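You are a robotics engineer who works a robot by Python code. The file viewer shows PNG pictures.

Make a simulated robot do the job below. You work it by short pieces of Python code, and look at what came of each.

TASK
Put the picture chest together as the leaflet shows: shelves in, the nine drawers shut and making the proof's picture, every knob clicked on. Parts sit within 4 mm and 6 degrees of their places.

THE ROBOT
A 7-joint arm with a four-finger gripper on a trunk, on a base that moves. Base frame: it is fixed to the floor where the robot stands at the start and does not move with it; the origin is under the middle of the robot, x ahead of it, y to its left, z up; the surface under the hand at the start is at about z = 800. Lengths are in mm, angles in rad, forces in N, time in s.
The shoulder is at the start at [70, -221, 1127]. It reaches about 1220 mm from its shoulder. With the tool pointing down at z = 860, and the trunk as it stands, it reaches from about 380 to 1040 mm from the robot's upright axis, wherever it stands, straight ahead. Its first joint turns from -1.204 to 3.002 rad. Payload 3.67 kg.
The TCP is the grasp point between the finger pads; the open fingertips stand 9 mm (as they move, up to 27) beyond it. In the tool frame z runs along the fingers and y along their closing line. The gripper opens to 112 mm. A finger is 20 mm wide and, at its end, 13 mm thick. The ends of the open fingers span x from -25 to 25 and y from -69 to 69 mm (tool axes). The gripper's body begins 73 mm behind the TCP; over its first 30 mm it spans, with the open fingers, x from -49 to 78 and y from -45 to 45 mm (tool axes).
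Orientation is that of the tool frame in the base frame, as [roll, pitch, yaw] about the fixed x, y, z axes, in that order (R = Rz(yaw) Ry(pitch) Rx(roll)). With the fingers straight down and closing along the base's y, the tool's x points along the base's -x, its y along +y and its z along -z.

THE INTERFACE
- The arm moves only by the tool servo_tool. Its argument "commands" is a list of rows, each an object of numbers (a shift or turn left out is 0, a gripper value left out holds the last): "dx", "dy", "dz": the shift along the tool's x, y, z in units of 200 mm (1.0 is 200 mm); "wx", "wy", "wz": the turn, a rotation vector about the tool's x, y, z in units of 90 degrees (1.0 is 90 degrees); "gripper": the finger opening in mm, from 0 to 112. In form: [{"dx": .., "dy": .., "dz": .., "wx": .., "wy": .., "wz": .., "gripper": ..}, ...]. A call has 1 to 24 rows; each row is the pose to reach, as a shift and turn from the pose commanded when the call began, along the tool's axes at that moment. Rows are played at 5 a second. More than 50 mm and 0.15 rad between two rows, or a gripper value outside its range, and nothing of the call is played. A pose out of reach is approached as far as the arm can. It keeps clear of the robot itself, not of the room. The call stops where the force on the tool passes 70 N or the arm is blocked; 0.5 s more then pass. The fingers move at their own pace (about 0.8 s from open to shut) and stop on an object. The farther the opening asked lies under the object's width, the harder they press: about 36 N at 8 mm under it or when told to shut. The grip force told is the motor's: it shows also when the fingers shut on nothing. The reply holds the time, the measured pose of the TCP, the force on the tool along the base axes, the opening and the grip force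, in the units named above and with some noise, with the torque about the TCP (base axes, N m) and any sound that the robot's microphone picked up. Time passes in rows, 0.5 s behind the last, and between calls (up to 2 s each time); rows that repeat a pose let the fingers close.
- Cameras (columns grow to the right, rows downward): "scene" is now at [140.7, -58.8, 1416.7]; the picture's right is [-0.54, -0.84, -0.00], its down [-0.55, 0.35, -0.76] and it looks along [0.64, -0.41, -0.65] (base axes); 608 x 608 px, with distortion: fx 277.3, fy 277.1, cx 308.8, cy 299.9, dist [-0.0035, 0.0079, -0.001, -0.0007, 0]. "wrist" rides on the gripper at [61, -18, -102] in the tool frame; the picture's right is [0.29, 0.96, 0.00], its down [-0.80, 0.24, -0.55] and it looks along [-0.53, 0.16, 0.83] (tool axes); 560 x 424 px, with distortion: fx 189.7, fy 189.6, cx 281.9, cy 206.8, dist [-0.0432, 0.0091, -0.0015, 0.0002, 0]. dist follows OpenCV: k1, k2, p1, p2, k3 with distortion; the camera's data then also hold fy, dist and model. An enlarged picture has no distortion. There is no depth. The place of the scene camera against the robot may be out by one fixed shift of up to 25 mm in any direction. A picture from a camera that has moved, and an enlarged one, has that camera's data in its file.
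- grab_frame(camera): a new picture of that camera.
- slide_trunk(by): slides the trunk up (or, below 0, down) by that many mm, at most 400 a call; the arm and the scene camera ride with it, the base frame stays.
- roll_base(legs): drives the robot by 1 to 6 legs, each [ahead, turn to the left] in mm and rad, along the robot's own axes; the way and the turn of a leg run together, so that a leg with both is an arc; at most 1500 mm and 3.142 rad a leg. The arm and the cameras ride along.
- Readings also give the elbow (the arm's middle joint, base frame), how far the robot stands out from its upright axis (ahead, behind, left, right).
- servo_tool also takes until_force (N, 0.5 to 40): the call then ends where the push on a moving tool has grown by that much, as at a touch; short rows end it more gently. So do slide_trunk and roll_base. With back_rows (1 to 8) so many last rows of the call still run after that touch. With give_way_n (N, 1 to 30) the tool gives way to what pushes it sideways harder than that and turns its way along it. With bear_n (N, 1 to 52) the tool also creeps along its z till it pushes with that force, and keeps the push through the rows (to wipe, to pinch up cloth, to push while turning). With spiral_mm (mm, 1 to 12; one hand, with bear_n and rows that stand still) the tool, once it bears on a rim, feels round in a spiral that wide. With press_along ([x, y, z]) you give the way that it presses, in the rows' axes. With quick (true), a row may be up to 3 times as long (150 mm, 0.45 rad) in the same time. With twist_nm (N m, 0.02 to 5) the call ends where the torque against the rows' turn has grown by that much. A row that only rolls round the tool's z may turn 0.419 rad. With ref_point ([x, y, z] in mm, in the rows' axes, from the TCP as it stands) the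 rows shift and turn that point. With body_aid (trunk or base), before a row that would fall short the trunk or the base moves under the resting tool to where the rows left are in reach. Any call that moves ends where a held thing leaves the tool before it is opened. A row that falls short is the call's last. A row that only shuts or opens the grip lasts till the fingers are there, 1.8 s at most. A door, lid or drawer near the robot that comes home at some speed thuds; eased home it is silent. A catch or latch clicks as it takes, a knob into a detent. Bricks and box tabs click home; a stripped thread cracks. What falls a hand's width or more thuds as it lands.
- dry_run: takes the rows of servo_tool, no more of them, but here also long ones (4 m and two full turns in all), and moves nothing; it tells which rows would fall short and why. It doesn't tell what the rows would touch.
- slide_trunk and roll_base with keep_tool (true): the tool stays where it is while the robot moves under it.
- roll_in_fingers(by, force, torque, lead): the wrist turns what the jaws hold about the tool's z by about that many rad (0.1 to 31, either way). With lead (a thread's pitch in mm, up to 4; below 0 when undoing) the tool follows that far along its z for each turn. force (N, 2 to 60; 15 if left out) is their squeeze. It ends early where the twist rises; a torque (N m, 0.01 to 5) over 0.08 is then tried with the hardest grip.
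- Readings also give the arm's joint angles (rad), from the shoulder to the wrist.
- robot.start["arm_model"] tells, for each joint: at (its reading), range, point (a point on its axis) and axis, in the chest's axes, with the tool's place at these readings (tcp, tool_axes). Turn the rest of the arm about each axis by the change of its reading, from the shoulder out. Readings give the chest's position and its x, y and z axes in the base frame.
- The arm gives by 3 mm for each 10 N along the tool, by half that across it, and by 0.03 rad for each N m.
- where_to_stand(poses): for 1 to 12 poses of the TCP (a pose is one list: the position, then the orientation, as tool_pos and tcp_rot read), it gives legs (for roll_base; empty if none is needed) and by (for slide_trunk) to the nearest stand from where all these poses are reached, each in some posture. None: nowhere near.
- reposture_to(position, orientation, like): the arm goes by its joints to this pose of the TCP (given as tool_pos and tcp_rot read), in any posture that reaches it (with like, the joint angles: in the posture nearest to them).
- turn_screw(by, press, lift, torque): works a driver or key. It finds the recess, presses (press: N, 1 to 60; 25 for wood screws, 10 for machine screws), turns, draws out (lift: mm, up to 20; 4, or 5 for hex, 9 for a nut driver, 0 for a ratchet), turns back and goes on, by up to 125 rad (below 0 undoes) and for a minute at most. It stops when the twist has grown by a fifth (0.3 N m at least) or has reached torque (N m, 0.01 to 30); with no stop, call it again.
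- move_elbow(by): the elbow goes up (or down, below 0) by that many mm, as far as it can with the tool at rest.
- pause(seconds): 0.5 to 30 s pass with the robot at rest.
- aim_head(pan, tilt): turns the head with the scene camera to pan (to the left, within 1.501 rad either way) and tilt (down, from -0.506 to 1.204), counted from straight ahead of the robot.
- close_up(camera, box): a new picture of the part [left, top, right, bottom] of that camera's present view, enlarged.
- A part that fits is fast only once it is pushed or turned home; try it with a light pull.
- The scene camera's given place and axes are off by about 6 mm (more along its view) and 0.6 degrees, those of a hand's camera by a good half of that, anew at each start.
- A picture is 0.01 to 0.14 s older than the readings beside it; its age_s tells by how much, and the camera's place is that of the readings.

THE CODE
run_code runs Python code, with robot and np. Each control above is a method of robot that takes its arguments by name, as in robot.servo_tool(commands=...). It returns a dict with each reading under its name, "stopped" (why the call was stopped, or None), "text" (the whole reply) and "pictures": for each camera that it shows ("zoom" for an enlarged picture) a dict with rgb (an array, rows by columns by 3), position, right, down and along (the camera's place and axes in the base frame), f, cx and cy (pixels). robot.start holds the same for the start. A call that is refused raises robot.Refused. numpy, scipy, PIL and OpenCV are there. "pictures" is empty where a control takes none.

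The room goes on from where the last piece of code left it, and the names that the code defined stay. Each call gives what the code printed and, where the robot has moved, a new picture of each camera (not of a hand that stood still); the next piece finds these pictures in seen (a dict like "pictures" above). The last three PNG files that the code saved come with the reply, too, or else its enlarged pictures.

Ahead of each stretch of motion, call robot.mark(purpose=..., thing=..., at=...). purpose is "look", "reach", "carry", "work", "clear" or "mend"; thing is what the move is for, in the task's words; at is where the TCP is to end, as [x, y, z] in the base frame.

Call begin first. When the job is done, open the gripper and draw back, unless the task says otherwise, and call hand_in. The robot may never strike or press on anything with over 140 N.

Request:
begin()

```text
The code runs in /workdir/runs/start0.
clock: 0.0
tool_pos: [426.9, -597.4, 1217.9]
tcp_rot: [-3.141, 0.0, 3.141]
force: [-0.6, -0.2, 0.3]
moment: [-0.01, -0.01, -0.01]
grip_width: 112.3
grip_force: 0.0
joint angles: [2.96, -0.042, -0.925, 1.993, 0.194, -1.08, -1.007]
elbow: [186.2, -227.8, 1636.8]
trunk travel left (down, up): [-575.0, 265.0]
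robot x, y, heading: [0.1, -0.8, -0.001]
stands out: [491.0, 280.0, 300.0, 676.0]
chest position: [0.3, -2.2, 1126.6]
chest axes: [[1.0, 0.0, -0.0001], [0.0, 1.0, 0.0004], [0.0001, -0.0004, 1.0]]
head pan, tilt: [-0.571, 0.714]
at 0 s; pictures: scene, wrist
```

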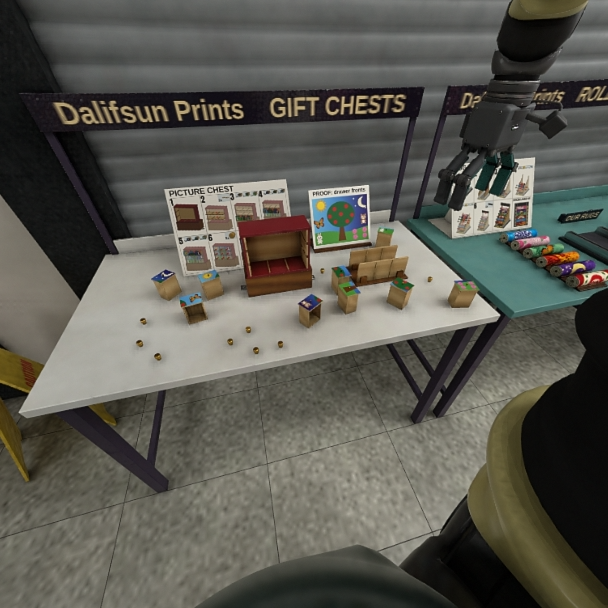

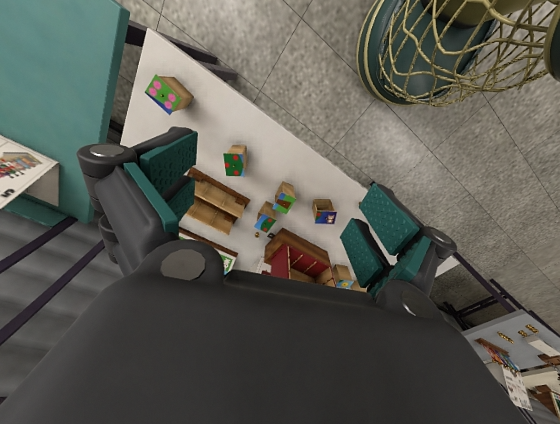

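```python
import numpy as np, pickle
from PIL import Image
print(robot.start.keys())
print({k:v for k,v in robot.start.items() if k not in ('pictures','text')})
for c,p in robot.start['pictures'].items():
    print(c,{k:v for k,v in p.items() if k!='rgb'})
def zoom(cam,box,name):
    r=robot.close_up(camera=cam,box=box)
    p=r['pictures']['zoom']
    Image.fromarray(p['rgb']).save(name)
    return p
z1=zoom('scene',[160,170,300,290],'z1.png')
z2=zoom('scene',[290,170,390,270],'z2.png')
z3=zoom('scene',[225,205,325,305],'z3.png')
print({k:v for k,v in z1.items() if k!='rgb'}, z1['rgb'].shape)
```

```text
dict_keys(['stopped', 'text', 'clock', 'tool_pos', 'tcp_rot', 'force', 'moment', 'grip_width', 'grip_force', 'joint angles', 'elbow', 'trunk travel left (down, up)', 'robot x, y, heading', 'stands out', 'chest position', 'chest axes', 'head pan, tilt', 'pictures', 'arm_model'])
{'stopped': None, 'clock': 0.0, 'tool_pos': [426.9, -597.4, 1217.9], 'tcp_rot': [-3.141, 0.0, 3.141], 'force': [-0.6, -0.2, 0.3], 'moment': [-0.01, -0.01, -0.01], 'grip_width': 112.3, 'grip_force': 0.0, 'joint angles': [2.96, -0.042, -0.925, 1.993, 0.194, -1.08, -1.007], 'elbow': [186.2, -227.8, 1636.8], 'trunk travel left (down, up)': [-575.0, 265.0], 'robot x, y, heading': [0.1, -0.8, -0.001], 'stands out': [491.0, 280.0, 300.0, 676.0], 'chest position': [0.3, -2.2, 1126.6], 'chest axes': [[1.0, 0.0, -0.0001], [0.0, 1.0, 0.0004], [0.0001, -0.0004, 1.0]], 'head pan, tilt': [-0.571, 0.714], 'arm_model': {'at': [2.96008, -0.04259, -0.92555, 1.99317, 0.19338, -1.08001, -1.00705], 'range': [[-1.15192, 2.96706], [-0.40143, 2.56563], [-2.56563, 2.56563], [0.03491, 2.51327], [-2.86234, 2.86234], [-2.00713, 2.00713], [-3.00197, 3.00197]], 'point': [[69.9, -135.7, 0.1], [69.9, -221.0, 0.2], [98.0, -214.3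, 153.5], [185.5, -227.8, 508.4], [272.9, -352.9, 467.7], [426.7, -596.3, 314.0], [426.7, -596.3, 259.0]], 'axis': [[0.0, -1.0, 0.0004], [0.9836, -0.0001, -0.1805], [0.1803, 0.043, 0.9827], [0.7812, 0.6008, -0.1697], [0.4713, -0.7457, -0.471], [-0.8453, -0.5343, 0.0002], [0.0001, -0.0004, -1.0]], 'slides': [False, False, False, False, False, False, False], 'tcp': [426.7, -596.4, 92.5], 'tool_axes': [[-1.0, 0.0, -0.0001], [0.0, 1.0, -0.0004], [0.0001, -0.0004, -1.0]]}}
scene {'position': array([ 140.7,  -58.8, 1416.7]), 'right': array([-5.408e-01, -8.412e-01, -3.000e-04]), 'down': array([-0.5506,  0.3542, -0.7559]), 'along': array([ 0.6359, -0.4086, -0.6547]), 'f': 277.3, 'cx': 308.8, 'cy': 299.9, 'fy': 277.1, 'dist': array([-0.0035,  0.0079, -0.001 , -0.0007,  0.    ]), 'model': 'radial', 'age_s': 0.082}
wrist {'position': array([ 365. , -617. , 1321.1]), 'right': array([-2.889e-01,  9.574e-01, -1.000e-04]), 'down': array([0.7961, 0.2402, 0.5554]), 'along': array([ 0.5317,  0.1604, -0.8316]), 'f': 189.7, 'cx': 281.9, 'cy': 206.8, 'fy': 189.6, 'dist': array([-0.0432,  0.0091, -0.0015,  0.0002,  0.    ]), 'model': 'radial', 'age_s': 0.079}
{'position': array([ 140.7,  -58.8, 1416.7]), 'right': array([-5.408e-01, -8.412e-01, -3.000e-04]), 'down': array([-0.5506,  0.3542, -0.7559]), 'along': array([ 0.6359, -0.4086, -0.6547]), 'f': 1205.2, 'cx': 645.9, 'cy': 607.3, 'age_s': 0.082} (608, 608, 3)
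at 0 s; pictures: z1.png, z2.png, z3.png
```

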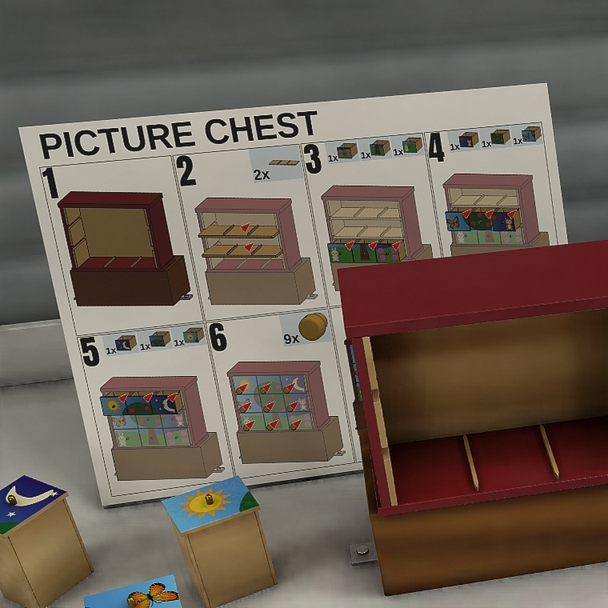

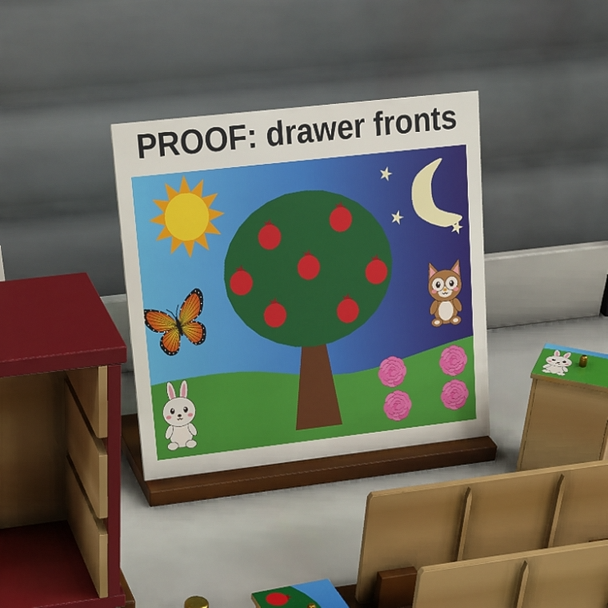

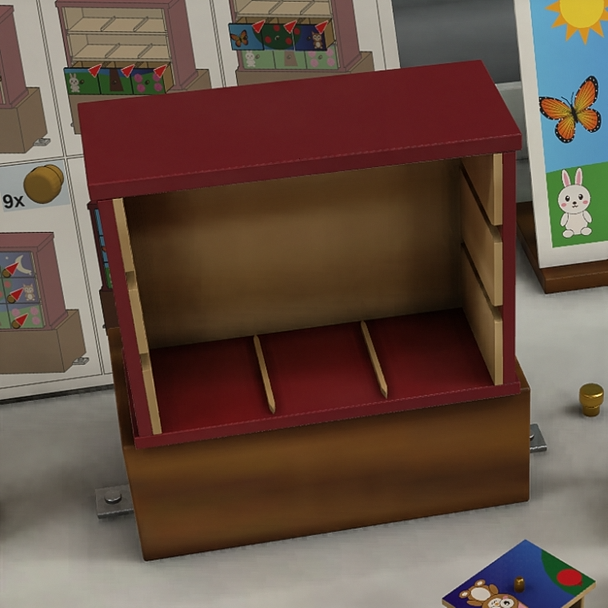

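```python
z4=zoom('scene',[320,220,420,320],'z1.png')
z5=zoom('scene',[130,260,240,370],'z2.png')
z6=zoom('scene',[220,275,330,385],'z3.png')
```

```text
at 0 s; pictures: z1.png, z2.png, z3.png
```

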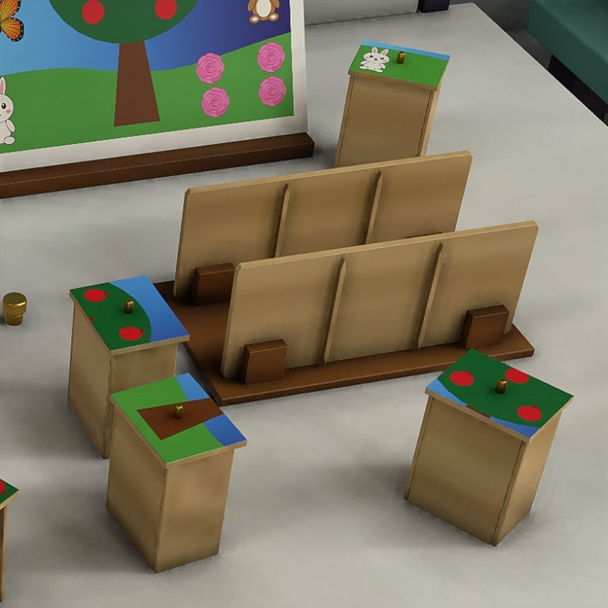

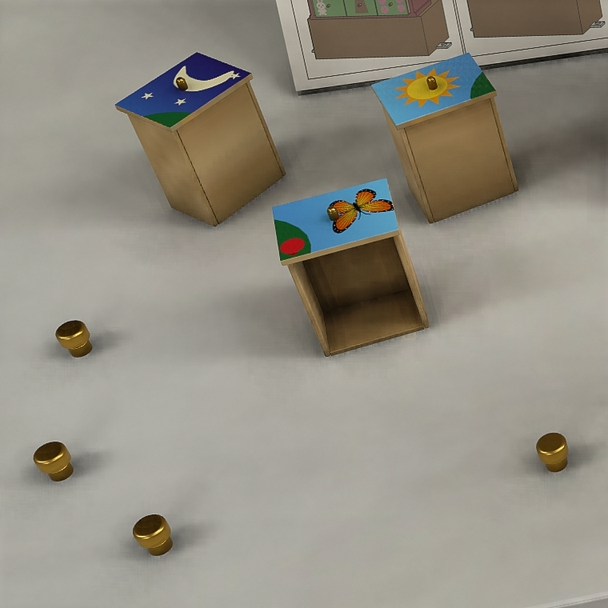

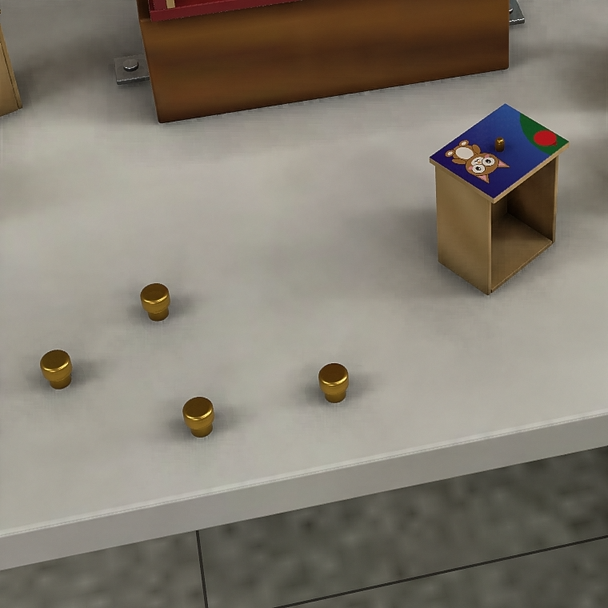

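```python
z7=zoom('scene',[165,190,235,260],'z1.png')
z8=zoom('scene',[225,180,295,250],'z2.png')
z9=zoom('scene',[385,240,485,340],'z3.png')
```

```text
at 0 s; pictures: z1.png, z2.png, z3.png
```

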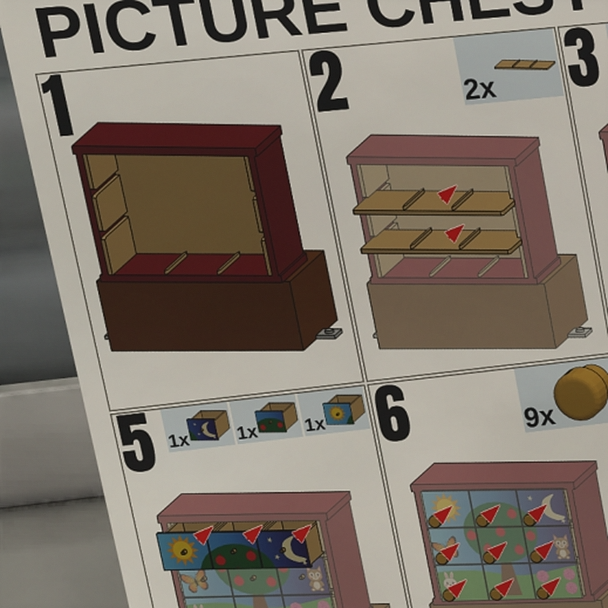

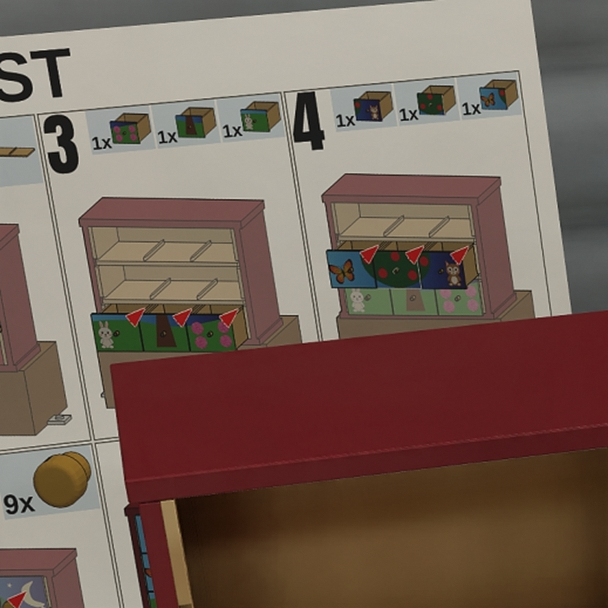

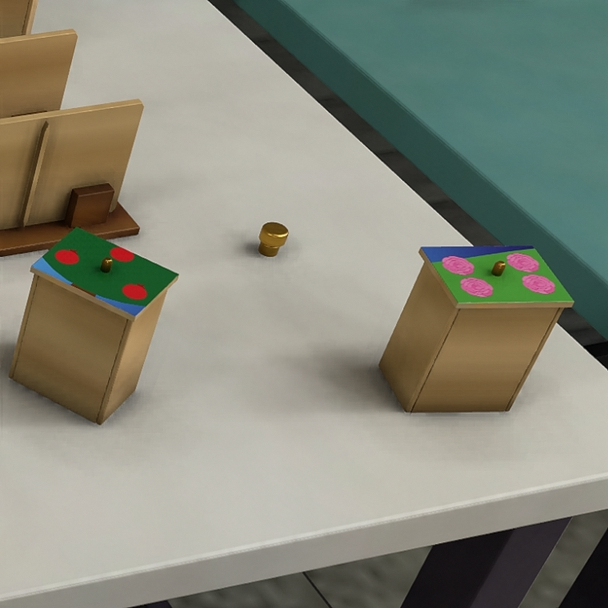

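```python
import cv2
from scipy.spatial.transform import Rotation as Rot
from scipy.optimize import least_squares
from PIL import ImageDraw
np.set_printoptions(precision=2,suppress=True,linewidth=160)
def camR(p): return np.array([p['right'],p['down'],p['along']]).T
def ray(p,u,v):
    if 'dist' in p and p.get('dist') is not None:
        K=np.array([[p['f'],0,p['cx']],[0,p.get('fy',p['f']),p['cy']],[0,0,1.]])
        x,y=cv2.undistortPoints(np.array([[[u,v]]],float),K,np.array(p['dist'],float))[0,0]
    else:
        x,y=(u-p['cx'])/p['f'],(v-p['cy'])/p['f']
    d=camR(p)@np.array([x,y,1.]); return np.array(p['position'],float),d/np.linalg.norm(d)
def onz(p,u,v,z):
    o,d=ray(p,u,v); return o+d*(z-o[2])/d[2]
def proj(p,X):
    X=np.atleast_2d(np.array(X,float)); c=(X-p['position'])@camR(p)
    x,y=c[:,0]/c[:,2],c[:,1]/c[:,2]
    if 'dist' in p and p.get('dist') is not None:
        k1,k2,p1,p2,k3=p['dist']; r2=x*x+y*y; s=1+k1*r2+k2*r2*r2+k3*r2**3
        x,y=x*s+2*p1*x*y+p2*(r2+2*x*x), y*s+p1*(r2+2*y*y)+2*p2*x*y
    return np.c_[p['f']*x+p['cx'],p.get('fy',p['f'])*y+p['cy']]
def tri(rays):
    A=np.zeros((3,3));b=np.zeros(3)
    for o,d in rays:
        M=np.eye(3)-np.outer(d,d);A+=M;b+=M@o
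    X=np.linalg.solve(A,b)
    return X,[np.linalg.norm(np.cross(X-o,d)) for o,d in rays]
w1=zoom('wrist',[235,170,365,300],'z1.png')
w2=zoom('wrist',[170,130,290,250],'z2.png')
w3=zoom('wrist',[120,40,240,160],'z3.png')
S=robot.start['pictures']['scene']
for n,(u,v) in dict(tFL=(20,413),tFR=(500,319),tBL=(113,252),chBL=(249,297),chBR=(312,287),knob=(157,359),knobR=(430,281)).items():
    print(n,onz(S,u,v,800))
```

```text
tFL [763.29 328.29 800.  ]
tFR [ 336.17 -899.91  800.  ]
tBL [1447.92   85.99  800.  ]
chBL [ 863.68 -279.01  800.  ]
chBR [ 793.01 -491.62  800.  ]
knob [756.02  37.42 800.  ]
knobR [ 587.08 -877.29  800.  ]
at 0 s; pictures: z1.png, z2.png, z3.png
```

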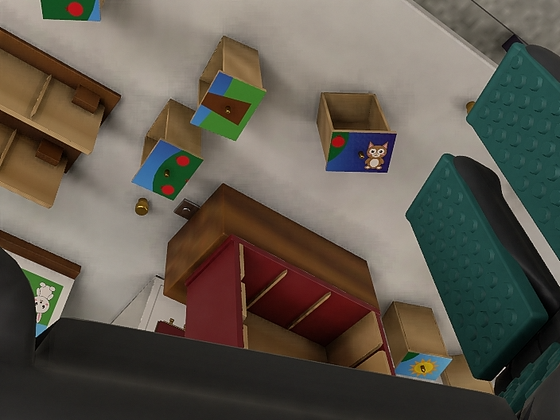

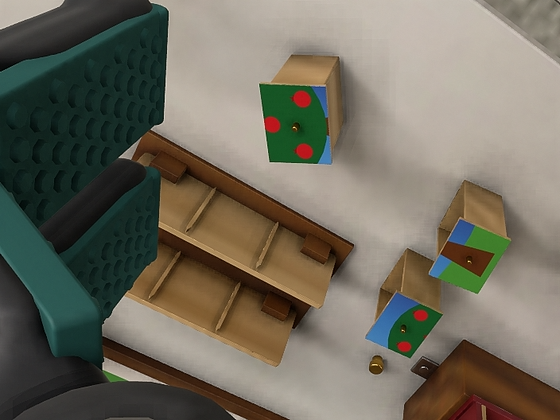

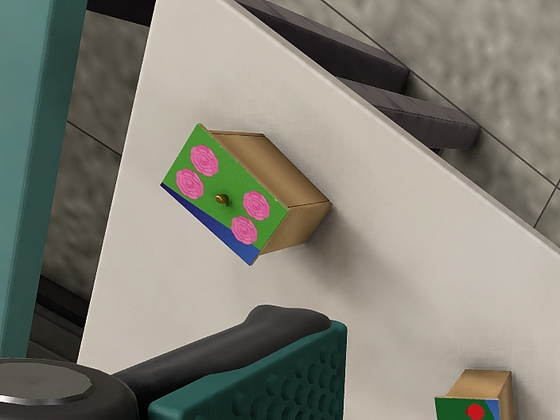

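```python
g1=zoom('scene',[420,70,570,220],'z1.png')
c1=zoom('scene',[232,230,272,270],'z2.png')
c2=zoom('scene',[282,225,322,265],'z3.png')
```

```text
at 0 s; pictures: z1.png, z2.png, z3.png
```

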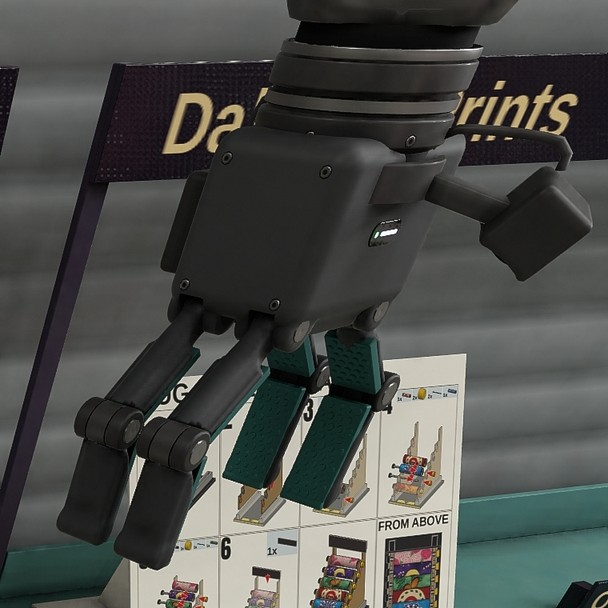

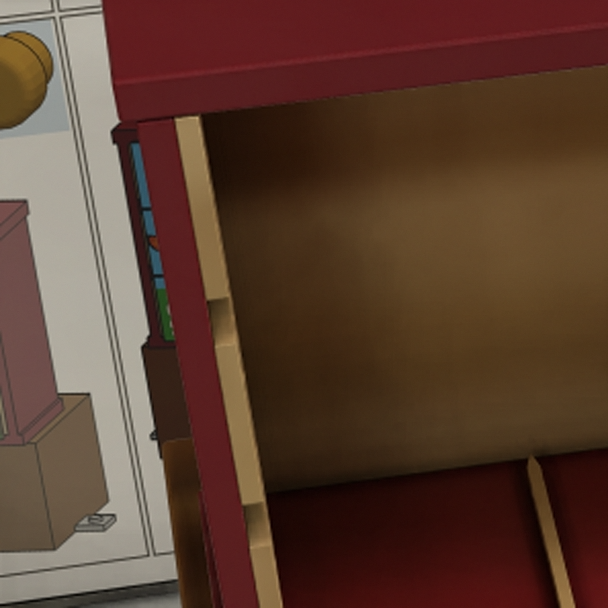

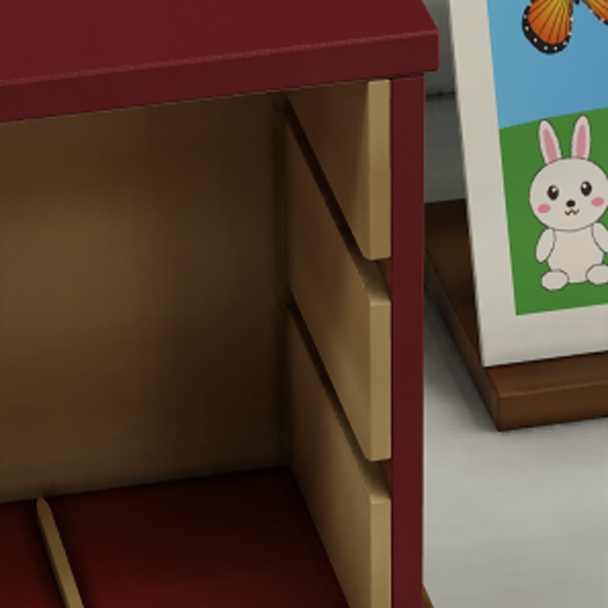

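```python
pairs={
'tc_a':((z4,425,389),(w2,331,164)),
'tc_b':((z4,528,437),(w2,326,86)),
'tc_c':((z4,574,396),(w2,260,84)),
'tc_d':((z4,470,349),(w2,269,161)),
'tc_peg':((z4,502,382),(w2,296,128)),
'trunk_peg':((z4,179,408),(w2,470,259)),
'cat_peg':((z6,499,141),(w1,361,157)),
'rose_peg':((z9,500,264),(w3,221,199)),
'rose_a':((z9,457,304),(w3,287,206)),
'rose_b':((z9,574,302),(w3,198,123)),
'rose_c':((z9,533,246),(w3,160,185)),
'rose_d':((z9,419,247),(w3,250,265)),
'pl_BR':((z3,528,499),(w1,223,183)),
'pl_BL':((z3,145,560),(w1,366,261)),
'cat_bot':((z6,489,293),(w1,375,93)),
'rose_bot':((z9,408,411),(w3,331,203)),
'rack_FL':((z4,223,407),(w2,354,244)),
}
for n,(a,b) in pairs.items():
    X,e=tri([ray(*a),ray(*b)]); 
    o1,d1=ray(*a);o2,d2=ray(*b); nn=np.cross(d1,d2);nn/=np.linalg.norm(nn)
    print(n,X,round((o2-o1)@nn,1),nn)
```

```text
tc_a [ 586.42 -650.56  880.67] -0.8 [0.87 0.28 0.41]
tc_b [ 529.41 -664.33  881.69] -0.4 [0.9  0.31 0.3 ]
tc_c [ 539.3  -707.47  883.79] 1.4 [0.9  0.31 0.3 ]
tc_d [ 596.61 -694.06  882.54] -1.5 [0.87 0.28 0.41]
tc_peg [ 561.84 -678.17  889.75] -0.5 [0.88 0.29 0.36]
trunk_peg [ 636.23 -528.34  884.98] -5.3 [0.8  0.24 0.54]
cat_peg [ 653.49 -395.24  880.79] -4.1 [0.77 0.21 0.61]
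rose_peg [ 451.99 -841.73  891.65] 5.0 [0.93 0.36 0.  ]
rose_a [ 447.73 -808.13  882.19] 1.9 [0.93 0.37 0.02]
rose_b [ 417.9  -856.9   883.09] 5.9 [ 0.92  0.38 -0.09]
rose_c [ 455.84 -879.1   885.6 ] 5.6 [ 0.93  0.37 -0.02]
rose_d [ 486.69 -829.17  885.38] 3.0 [0.93 0.35 0.09]
pl_BR [ 784.65 -488.14  802.67] -7.5 [0.74 0.2  0.64]
pl_BL [ 859.1  -278.75  797.65] -9.3 [0.67 0.16 0.73]
cat_bot [ 628.58 -373.43  797.62] -5.3 [0.82 0.25 0.52]
rose_bot [ 450.45 -812.08  805.32] 4.0 [0.93 0.36 0.02]
rack_FL [ 698.89 -620.91  805.8 ] -2.9 [0.82 0.24 0.52]
at 0 s; pictures: none, as the robot has not moved
```

```python
import time
def mosaic(cam,box,scale=6):
    W,H=(608,608) if cam=='scene' else (560,424)
    tw,th=W/scale,H/scale
    nx=max(1,int(np.ceil((box[2]-box[0]-tw)/(tw*0.85)))+1); ny=max(1,int(np.ceil((box[3]-box[1]-th)/(th*0.85)))+1)
    xs=np.linspace(box[0],max(box[0],box[2]-tw),nx); ys=np.linspace(box[1],max(box[1],box[3]-th),ny)
    T=[]
    for y in ys:
        for x in xs:
            b=[int(round(x)),int(round(y)),int(round(x+tw)),int(round(y+th))]
            T.append(robot.close_up(camera=cam,box=b)['pictures']['zoom'])
    f=float(np.mean([t['f'] for t in T]))
    lo=np.min([[-t['cx']/t['f'],-t['cy']/t['f']] for t in T],0); hi=np.max([[(t['rgb'].shape[1]-t['cx'])/t['f'],(t['rgb'].shape[0]-t['cy'])/t['f']] for t in T],0)
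    cx,cy=-lo*f; w,h=((hi-lo)*f).astype(int)
    acc=np.zeros((h,w,3),np.float32); wt=np.zeros((h,w),np.float32)
    for t in T:
        s=f/t['f']; M=np.array([[s,0,cx-s*t['cx']],[0,s,cy-s*t['cy']]])
        hh,ww=t['rgb'].shape[:2]
        m=np.minimum.outer(np.minimum(np.arange(hh),np.arange(hh)[::-1]),np.minimum(np.arange(ww),np.arange(ww)[::-1])).astype(np.float32)
        m=np.clip(m-2,0,25)
        mw=cv2.warpAffine(m,M,(w,h)); acc+=cv2.warpAffine(t['rgb'].astype(np.float32),M,(w,h),flags=cv2.INTER_CUBIC,borderMode=cv2.BORDER_REPLICATE)*mw[...,None]; wt+=mw
    img=np.clip(acc/np.maximum(wt,1e-6)[...,None],0,255).astype(np.uint8)
    p={k:np.mean([t[k] for t in T],0) for k in ('position','right','down','along')}
    p.update(f=f,cx=cx,cy=cy,rgb=img,cam=cam,spread=float(np.ptp([t['position'] for t in T],axis=0).max()),n=len(T))
    return p
t0=time.time()
MS0=mosaic('scene',[125,205,490,375]); print(MS0['rgb'].shape,MS0['f'],MS0['n'],MS0['spread'],time.time()-t0)
MW0=mosaic('wrist',[130,60,375,300]); print(MW0['rgb'].shape,MW0['f'],MW0['n'],MW0['spread'],time.time()-t0)
MG0=mosaic('scene',[425,110,545,215])
Image.fromarray(MS0['rgb']).save('z1.png');Image.fromarray(MW0['rgb']).save('z2.png');Image.fromarray(MG0['rgb']).save('z3.png')
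```

```text
(1024, 2195, 3) 1666.86 10 0.0 18.86134171485901
(1427, 1473, 3) 1086.025 12 0.0 30.352832078933716
at 0 s; pictures: z2.png, z3.png
```

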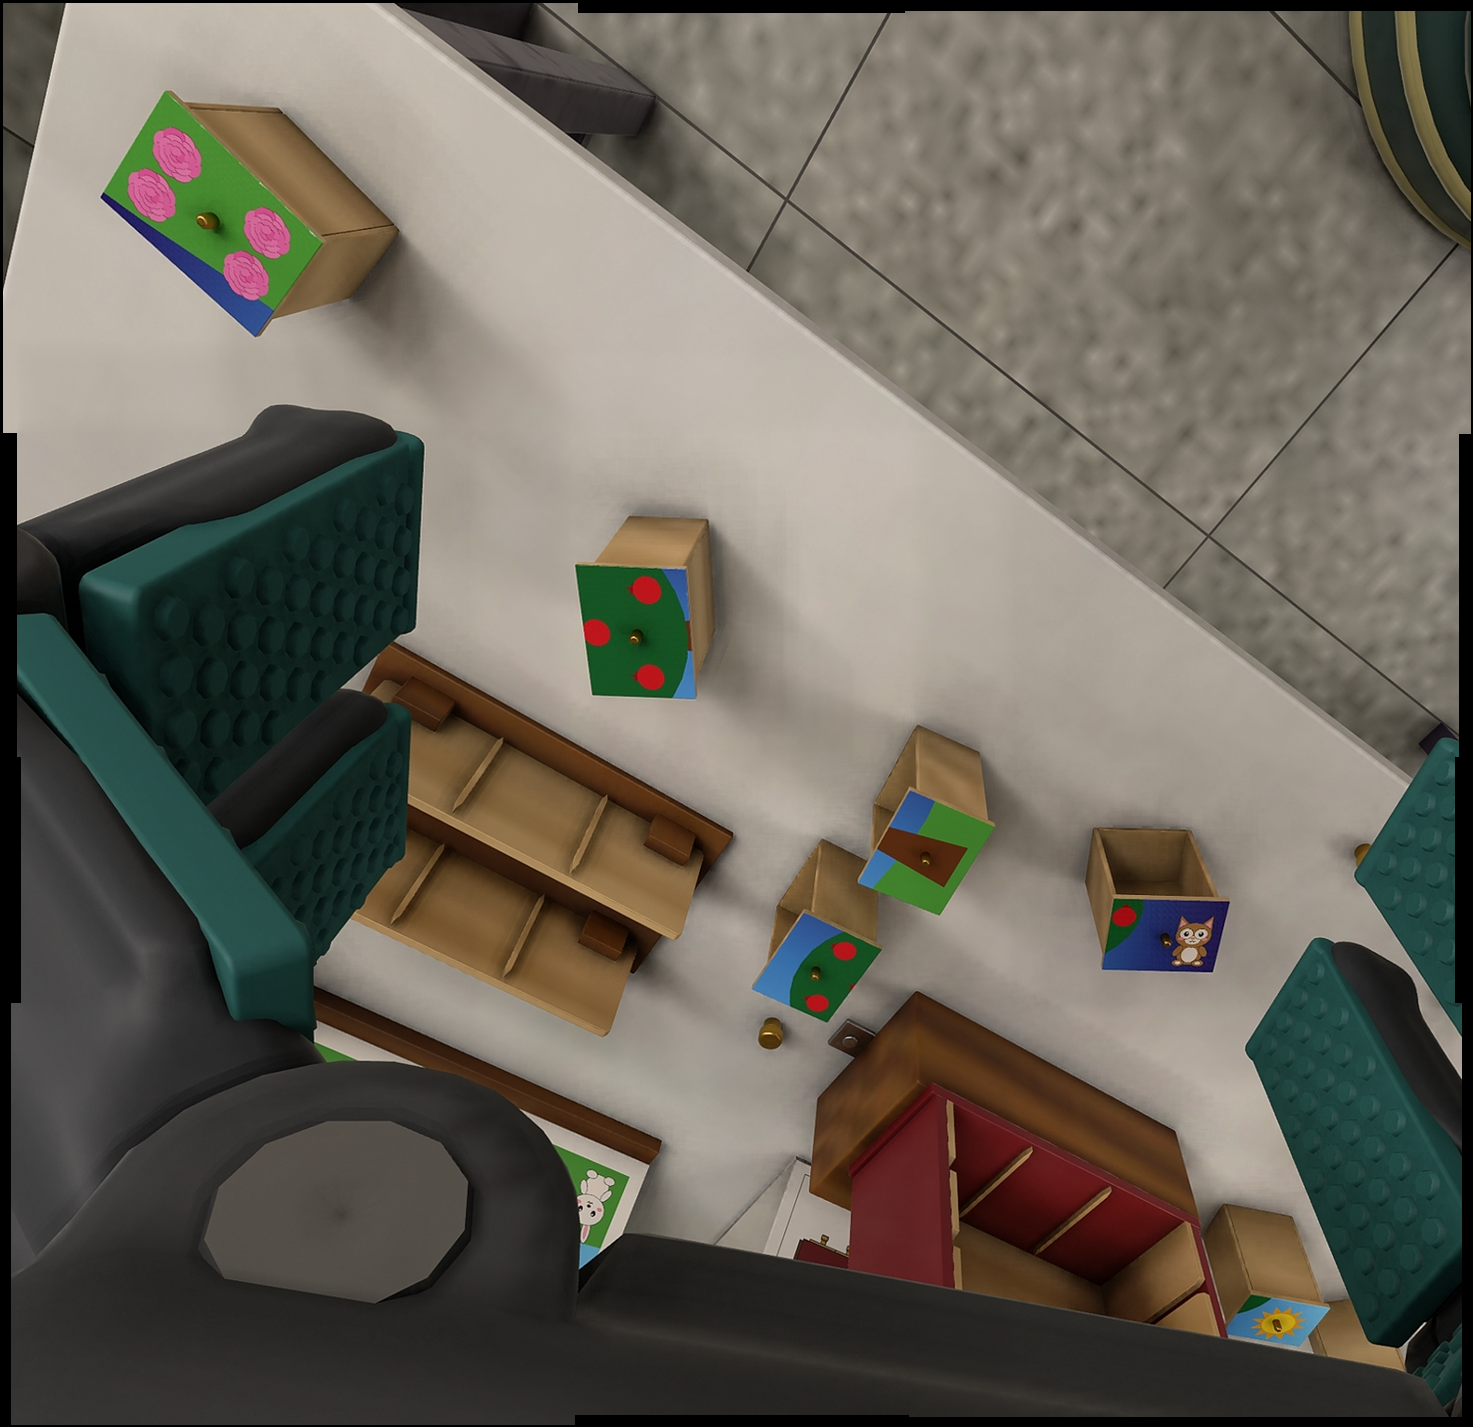

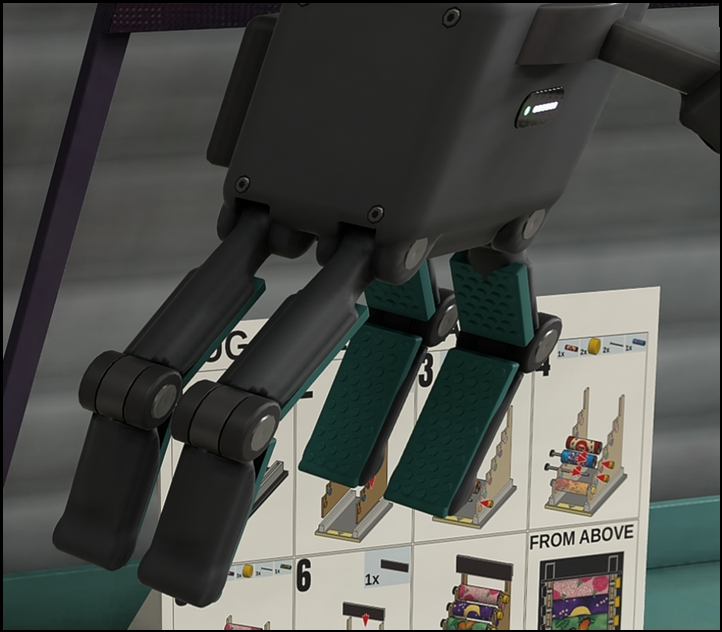

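View /workdir/runs/start0/z1.png

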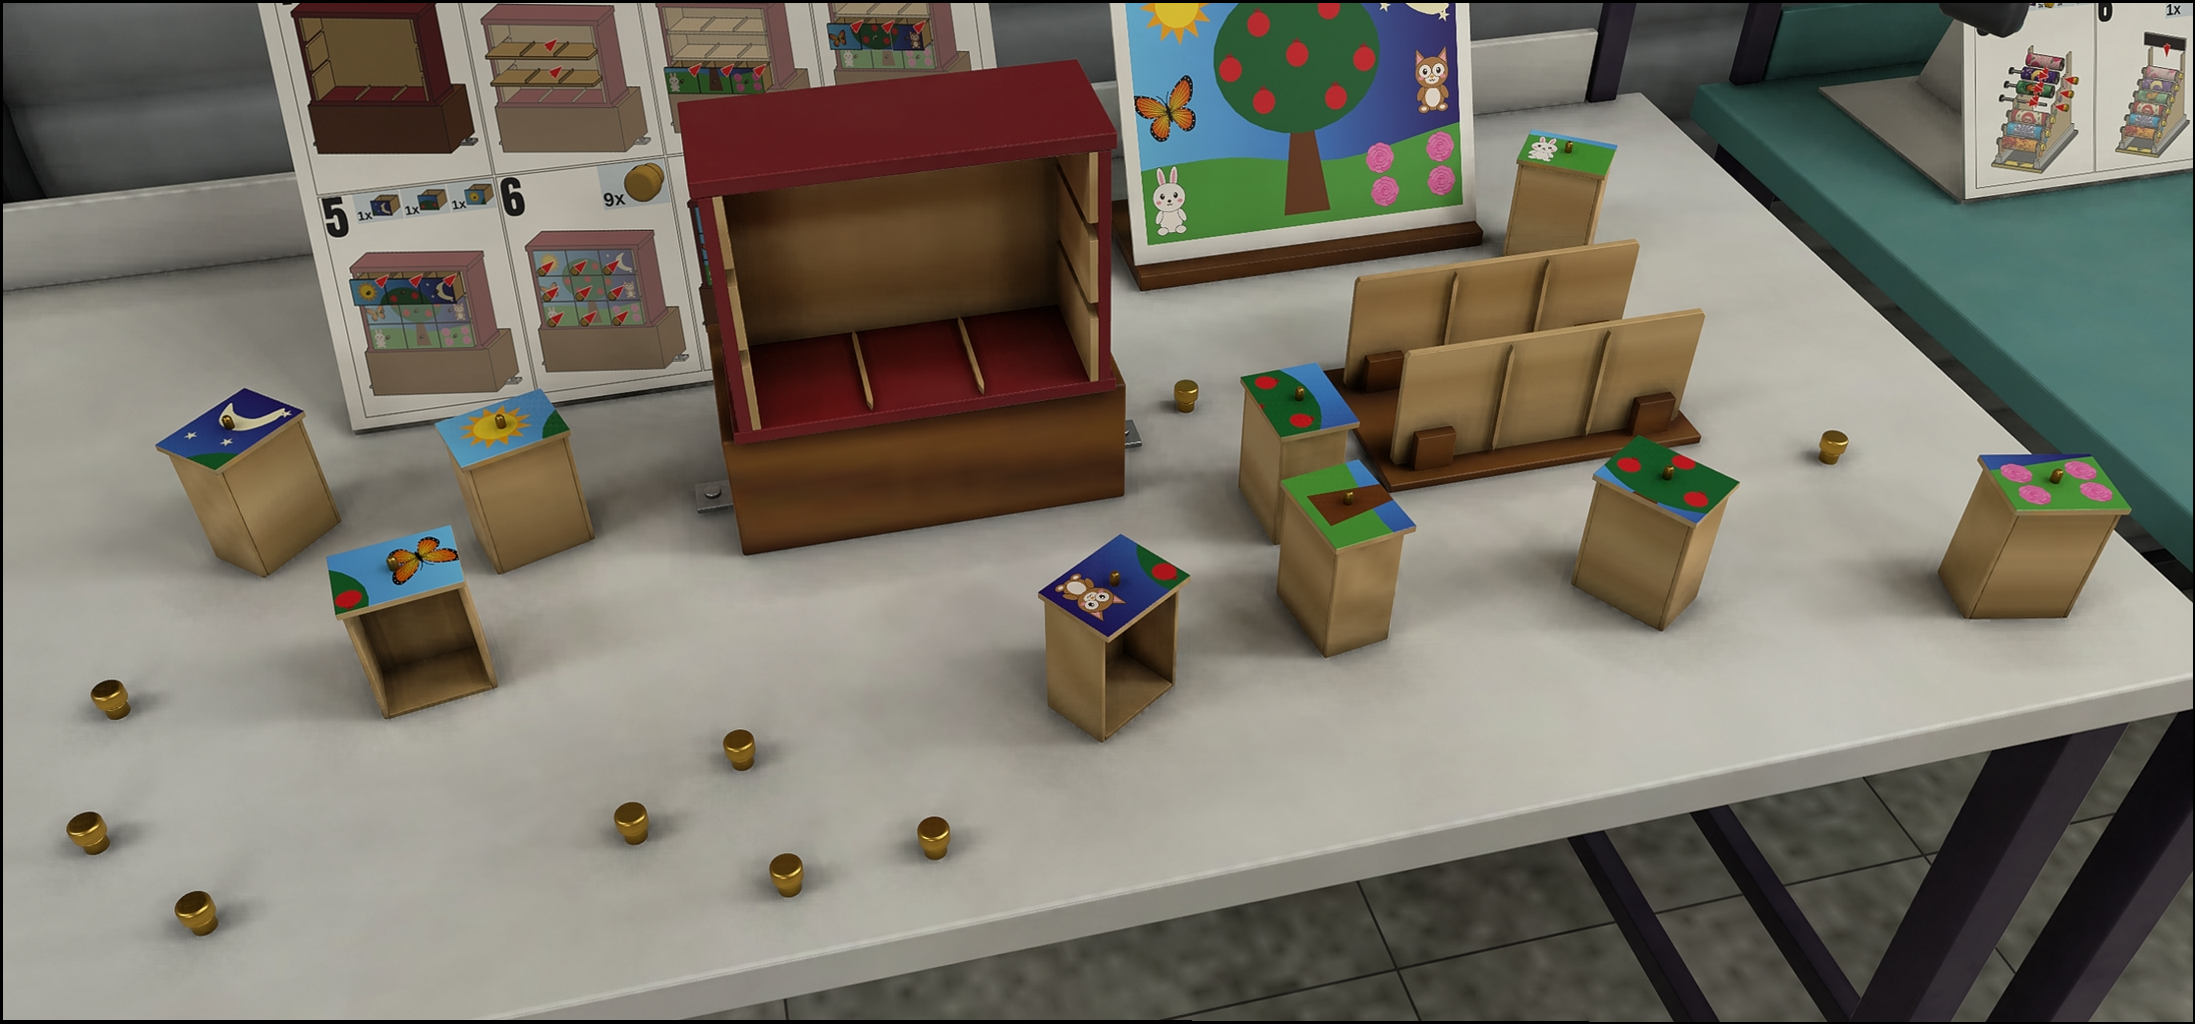

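```python
import pickle
PICS={'S0':MS0,'W0':MW0,'G0':MG0}
P={};SIG={}
def par(n,v,s=None): 
    P[n]=float(v)
    if s: SIG[n]=(float(v),s)
for i in range(3):
    par(f'st{i}',0,14);par(f'sr{i}',0,0.007);par(f'wt{i}',0,2.5);par(f'wr{i}',0,0.004)
par('zt',800,15)
def corr(p,P=None,key=None):
    P=P or globals()['P']
    q=dict(p); R=camR(p); U,_,Vt=np.linalg.svd(R); R=U@Vt
    c='s' if p['cam']=='scene' else 'w'
    t=np.array([P[f'{c}t{i}'] for i in range(3)]); r=np.array([P[f'{c}r{i}'] for i in range(3)])
    pos=np.array(p['position'])+(t if c=='s' else R@t)
    R=R@Rot.from_rotvec(r).as_matrix()
    if key and key+'_x0' in P:
        pos=pos+np.array([P[f'{key}_x{i}'] for i in range(3)])
        R=Rot.from_rotvec([P[f'{key}_r{i}'] for i in range(3)]).as_matrix()@R
    q.update(position=pos,right=R[:,0],down=R[:,1],along=R[:,2]); return q
DR=['rabbit','trunk','roses','butterfly','centre','cat','sun','topmid','moon']
clS=dict(moon=[(156,445),(244,388),(305,411),(219,467)],sun=[(435,423),(540,389),(570,428),(462,465)],butterfly=[(465,581),(335,616),(326,556),(451,526)],
cat=[(1190,574),(1108,638),(1038,592),(1120,534)],topmid=[(1318,364),(1359,424),(1282,435),(1241,376)],trunk=[(1361,460),(1416,526),(1337,546),(1281,479)],
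centre=[(1639,435),(1739,482),(1694,522),(1594,476)],roses=[(1978,454),(2092,454),(2132,509),(2017,509)],rabbit=[(1530,129),(1617,145),(1608,176),(1517,160)])
clW=dict(roses=[(257,336),(101,196),(167,91),(322,238)],centre=[(593,695),(576,564),(686,568),(696,698)],trunk=[(859,883),(911,790),(994,825),(940,914)],
topmid=[(753,988),(804,912),(881,946),(829,1021)],cat=[(1115,898),(1229,901),(1214,971),(1102,969)])
CN=['TL','TR','BR','BL']
OBS=[]
for k,cl in (('S0',clS),('W0',clW)):
    for d,c in cl.items():
        for n,uv in zip(CN,c): OBS.append((k,f'{d}.{n}',*uv))
for n,uv in {'moon.bBL':(264,575),'moon.bBR':(340,521),'sun.bBL':(499,572),'sun.bBR':(594,537),'butterfly.bTR':(387,717),'butterfly.bTL':(496,686),'cat.bTR':(1103,740),'cat.bBR':(1049,705),'trunk.bBR':(1326,656),'trunk.bTR':(1388,637),'trunk.bBL':(1278,594),'centre.bBL':(1572,583),'centre.bBR':(1661,628),'centre.bTR':(1697,594),'roses.bBL':(1966,617),'roses.bBR':(2067,617),'roses.bTL':(1939,573),
 'ch.pFLb':(744,554),'ch.pFRb':(1124,494),'ch.pFLt':(722,444),'ch.pFRt':(1125,384),'ch.cFLt':(687,184),'ch.cFRt':(1116,133),'ch.cBLt':(677,102),'ch.cBRt':(1076,60),'ch.cFLb':(690,197),'ch.cFRb':(1116,146),'ch.fFLt':(733,433),'ch.fFRt':(1113,378)}.items(): OBS.append(('S0',n,*uv))
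for n,uv in {'sun.BR':(1251,1296),'sun.BL':(1329,1305),'roses.bBL':(398,230),'roses.bBR':(279,108),'centre.bTR':(630,516),'centre.bBR':(708,519),'trunk.bTR':(918,725),'trunk.bBR':(980,752),'topmid.bTR':(822,840),'cat.bTL':(1094,828),'cat.bTR':(1190,831),'sun.bBR':(1224,1205),'sun.bBL':(1293,1215),'ch.pFRb':(917,992),'ch.pFLb':(1176,1131),'ch.pBRb':(817,1100),'ch.pBRt':(810,1193)}.items(): OBS.append(('W0',n,*uv))
for d in DR:
    X=np.array([onz(MS0,*uv,880) for uv in clS[d]]); c=X.mean(0); u=X[1]+X[2]-X[0]-X[3]
    par(d+'_x',c[0]);par(d+'_y',c[1]);par(d+'_a',np.arctan2(u[1],u[0]))
for n,v in dict(fw=29.5,fh=22,D=80,bw=26,bv0=-21,bv1=20,ft=3.5).items(): par(n,v,10)
for n,v in dict(ch_x=828,ch_y=-385,ch_a=-0.32).items(): par(n,v)
for n,v in dict(pw=112,ph=80,pb=120,cw=106,ca=5,cb=95,cz=240,ct=9,flw=104,fla=5,flz=88).items(): par(n,v,30)
SIG['fla']=(5,0.5)
def frame2(x,y,a,z):
    c,s=np.cos(a),np.sin(a); T=np.eye(4); T[:3,:3]=[[c,-s,0],[s,c,0],[0,0,1]]; T[:3,3]=[x,y,z]; return T
def tf(T,X): return np.asarray(X,float)@T[:3,:3].T+T[:3,3]
def drawer_pts(P):
    o={}
    for n,(su,sv) in zip(CN,[(-1,1),(1,1),(1,-1),(-1,-1)]):
        o[n]=(su*P['fw'],sv*P['fh'],0); o['u'+n]=(su*P['fw'],sv*P['fh'],-P['ft'])
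        v=P['bv1'] if sv>0 else P['bv0']
        o['b'+n]=(su*P['bw'],v,-P['D']); o['m'+n]=(su*P['bw'],v,-P['ft'])
    return o
def chest_pts(P):
    o={}
    for s,L in ((1,'L'),(-1,'R')):
        for F,a in (('F',0),('B',P['pb'])):
            o[f'p{F}{L}b']=(a,s*P['pw'],0);o[f'p{F}{L}t']=(a,s*P['pw'],P['ph'])
        for F,a in (('F',P['ca']),('B',P['cb'])):
            o[f'c{F}{L}b']=(a,s*P['cw'],P['cz']-P['ct']);o[f'c{F}{L}t']=(a,s*P['cw'],P['cz'])
        o[f'fF{L}t']=(P['fla'],s*P['flw'],P['flz']);o[f'fF{L}b']=(P['fla'],s*P['flw'],P['ph'])
    return o
def Tch(P): return frame2(P['ch_x'],P['ch_y'],P['ch_a'],P['zt'])
def Tdr(P,d): return frame2(P[d+'_x'],P[d+'_y'],P[d+'_a'],P['zt']+P['D'])
EXTRA=[]
def model(P):
    M={}
    def add(pre,T,o):
        X=tf(T,list(o.values()))
        for n,x in zip(o,X): M[pre+'.'+n]=x
    dp=drawer_pts(P)
    for d in DR: add(d,Tdr(P,d),dp)
    add('ch',Tch(P),chest_pts(P))
    for f in EXTRA: f(P,add)
    return M
EOBS={}   # (pic,a,b)-> Nx2 pixels
def resid(P,detail=False):
    M=model(P); C={k:corr(p,P,k) for k,p in PICS.items()}; r=[];lab=[]
    for o in OBS:
        k,n,u,v=o[:4]; s=o[4] if len(o)>4 else 1.5
        r.append((proj(C[k],M[n])[0]-(u,v))/s); lab.append((k,n))
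    for (k,a,b),uv in EOBS.items():
        A,B=proj(C[k],[M[a],M[b]]); d=(B-A)/np.linalg.norm(B-A); r.append(((uv-A)@[-d[1],d[0]])/0.7); lab.append((k,a,b))
    if detail: return list(zip(lab,r))
    r.append([(P[n]-m)/s for n,(m,s) in SIG.items()])
    return np.concatenate(r)
def solve(free=None,show=True):
    names=free or list(P); x0=np.array([P[n] for n in names])
    def f(x):
        Q=dict(P);Q.update(zip(names,x)); return resid(Q)
    s=least_squares(f,x0,loss='soft_l1',f_scale=1.5,x_scale='jac',max_nfev=40)
    P.update(zip(names,s.x)); 
    sd=dict(zip(names,np.sqrt(np.diag(np.linalg.pinv(s.jac.T@s.jac)))))
    if show: print('rms',np.sqrt(np.mean(s.fun**2)),len(s.fun))
    return sd
def pp(names,sd={}):
    print('; '.join(f"{n}={P[n]:.4g}"+(f"({sd[n]:.2g})" if n in sd else '') if abs(P[n])<10 else f"{n}={P[n]:.1f}"+(f"({sd[n]:.2g})" if n in sd else '') for n in names))
sd=solve(); pp(list(P),sd)
for l,r in resid(P,True):
    if np.abs(r).max()>1.5: print(l,r*1.5)
```

```text
rms 0.6144230908232985 235
st0=6.835(5.4); sr0=-0.01053(0.0033); wt0=0.1134(2.5); wr0=-0.001641(0.0022); st1=-1.758(10); sr1=-0.002552(0.0036); wt1=0.06273(2.5); wr1=0.003485(0.0031); st2=-4.899(4); sr2=-0.002572(0.0028); wt2=-0.4248(2.5); wr2=0.003579(0.0037); zt=790.9(9.9); rabbit_x=859.1(9.9); rabbit_y=-891.5(6.7); rabbit_a=-2.506(0.021); trunk_x=642.1(6); trunk_y=-524.8(3.2); trunk_a=2.975(0.0088); roses_x=457.0(3.5); roses_y=-847.3(5.4); roses_a=-2.124(0.0074); butterfly_x=853.9(9.9); butterfly_y=-96.9(9.8); butterfly_a=1.425(0.012); centre_x=568.4(4.8); centre_y=-678.8(3.2); centre_a=-2.892(0.0081); cat_x=654.8(6.2); cat_y=-390.0(4.8); cat_a=1.835(0.0086); sun_x=941.7(11); sun_y=-177.8(8.6); sun_a=-1.538(0.012); topmid_x=727.9(7.4); topmid_y=-559.4(3.2); topmid_a=2.89(0.011); moon_x=1019.9(13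); moon_y=-53.0(11); moon_a=-1.04(0.014); fw=29.7(0.56); fh=23.0(0.44); D=78.0(1.5); bw=27.7(0.54); bv0=-20.2(0.48); bv1=17.1(0.47); ft=3.5(10); ch_x=825.8(9.2); ch_y=-378.4(5.2); ch_a=-0.3207(0.0053); pw=111.5(2.1); ph=79.2(1.7); pb=117.3(2.5); cw=105.1(2); ca=-3.051(4.4); cb=84.3(5.2); cz=234.3(5); ct=7.035(0.8); flw=105.6(2); fla=4.972(0.5); flz=81.2(1.8)
('S0', 'topmid.TR') [ 0.8  -2.29]
('S0', 'topmid.BR') [-0.21  2.52]
('S0', 'trunk.TL') [-2.38 -0.64]
('S0', 'trunk.BR') [-0.31  2.49]
('S0', 'centre.BR') [2.66 0.92]
('S0', 'centre.BL') [-0.1  -2.51]
('W0', 'roses.BL') [1.22 3.6 ]
('S0', 'trunk.bBL') [-0.17 -2.31]
('W0', 'sun.BL') [1.16 2.67]
at 0 s; pictures: none, as the robot has not moved
```

```python
def show(p,box,name='z1.png',s=3,segs=(),pts=(),grid=50,gamma=1.0):
    box=[int(b) for b in box]
    im=Image.fromarray((255*(p['rgb']/255.)**gamma).astype(np.uint8)).crop(box); im=im.resize((int(im.width*s),int(im.height*s)),Image.BICUBIC); d=ImageDraw.Draw(im)
    T=lambda uv:((uv[0]+0.5-box[0])*s-0.5,(uv[1]+0.5-box[1])*s-0.5)
    if grid:
        for x in range(-(-box[0]//grid)*grid,box[2],grid):
            X=T((x,0))[0]; d.line([(X,0),(X,10)],fill=(255,255,0)); d.text((X+2,10),str(x),fill=(255,255,0))
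        for y in range(-(-box[1]//grid)*grid,box[3],grid):
            Y=T((0,y))[1]; d.line([(0,Y),(10,Y)],fill=(255,255,0)); d.text((12,Y-4),str(y),fill=(255,255,0))
    for sg in segs:
        X=np.array(sg,float)
        if ((X-p['position'])@p['along']).min()<5: continue
        d.line([T(x) for x in proj(p,X)],fill=(0,255,255),width=1)
    for X in pts:
        x,y=T(proj(p,X)[0]); d.ellipse([x-2,y-2,x+2,y+2],outline=(255,0,255))
    im.save(name)
show(MS0,(1320,220,1720,510),'z1.png',3)
show(MW0,(340,630,760,1050),'z2.png',2.5)
show(MS0,(670,130,1150,460),'z3.png',3,gamma=0.7)
```

```text
at 0 s; pictures: z1.png, z2.png, z3.png
```

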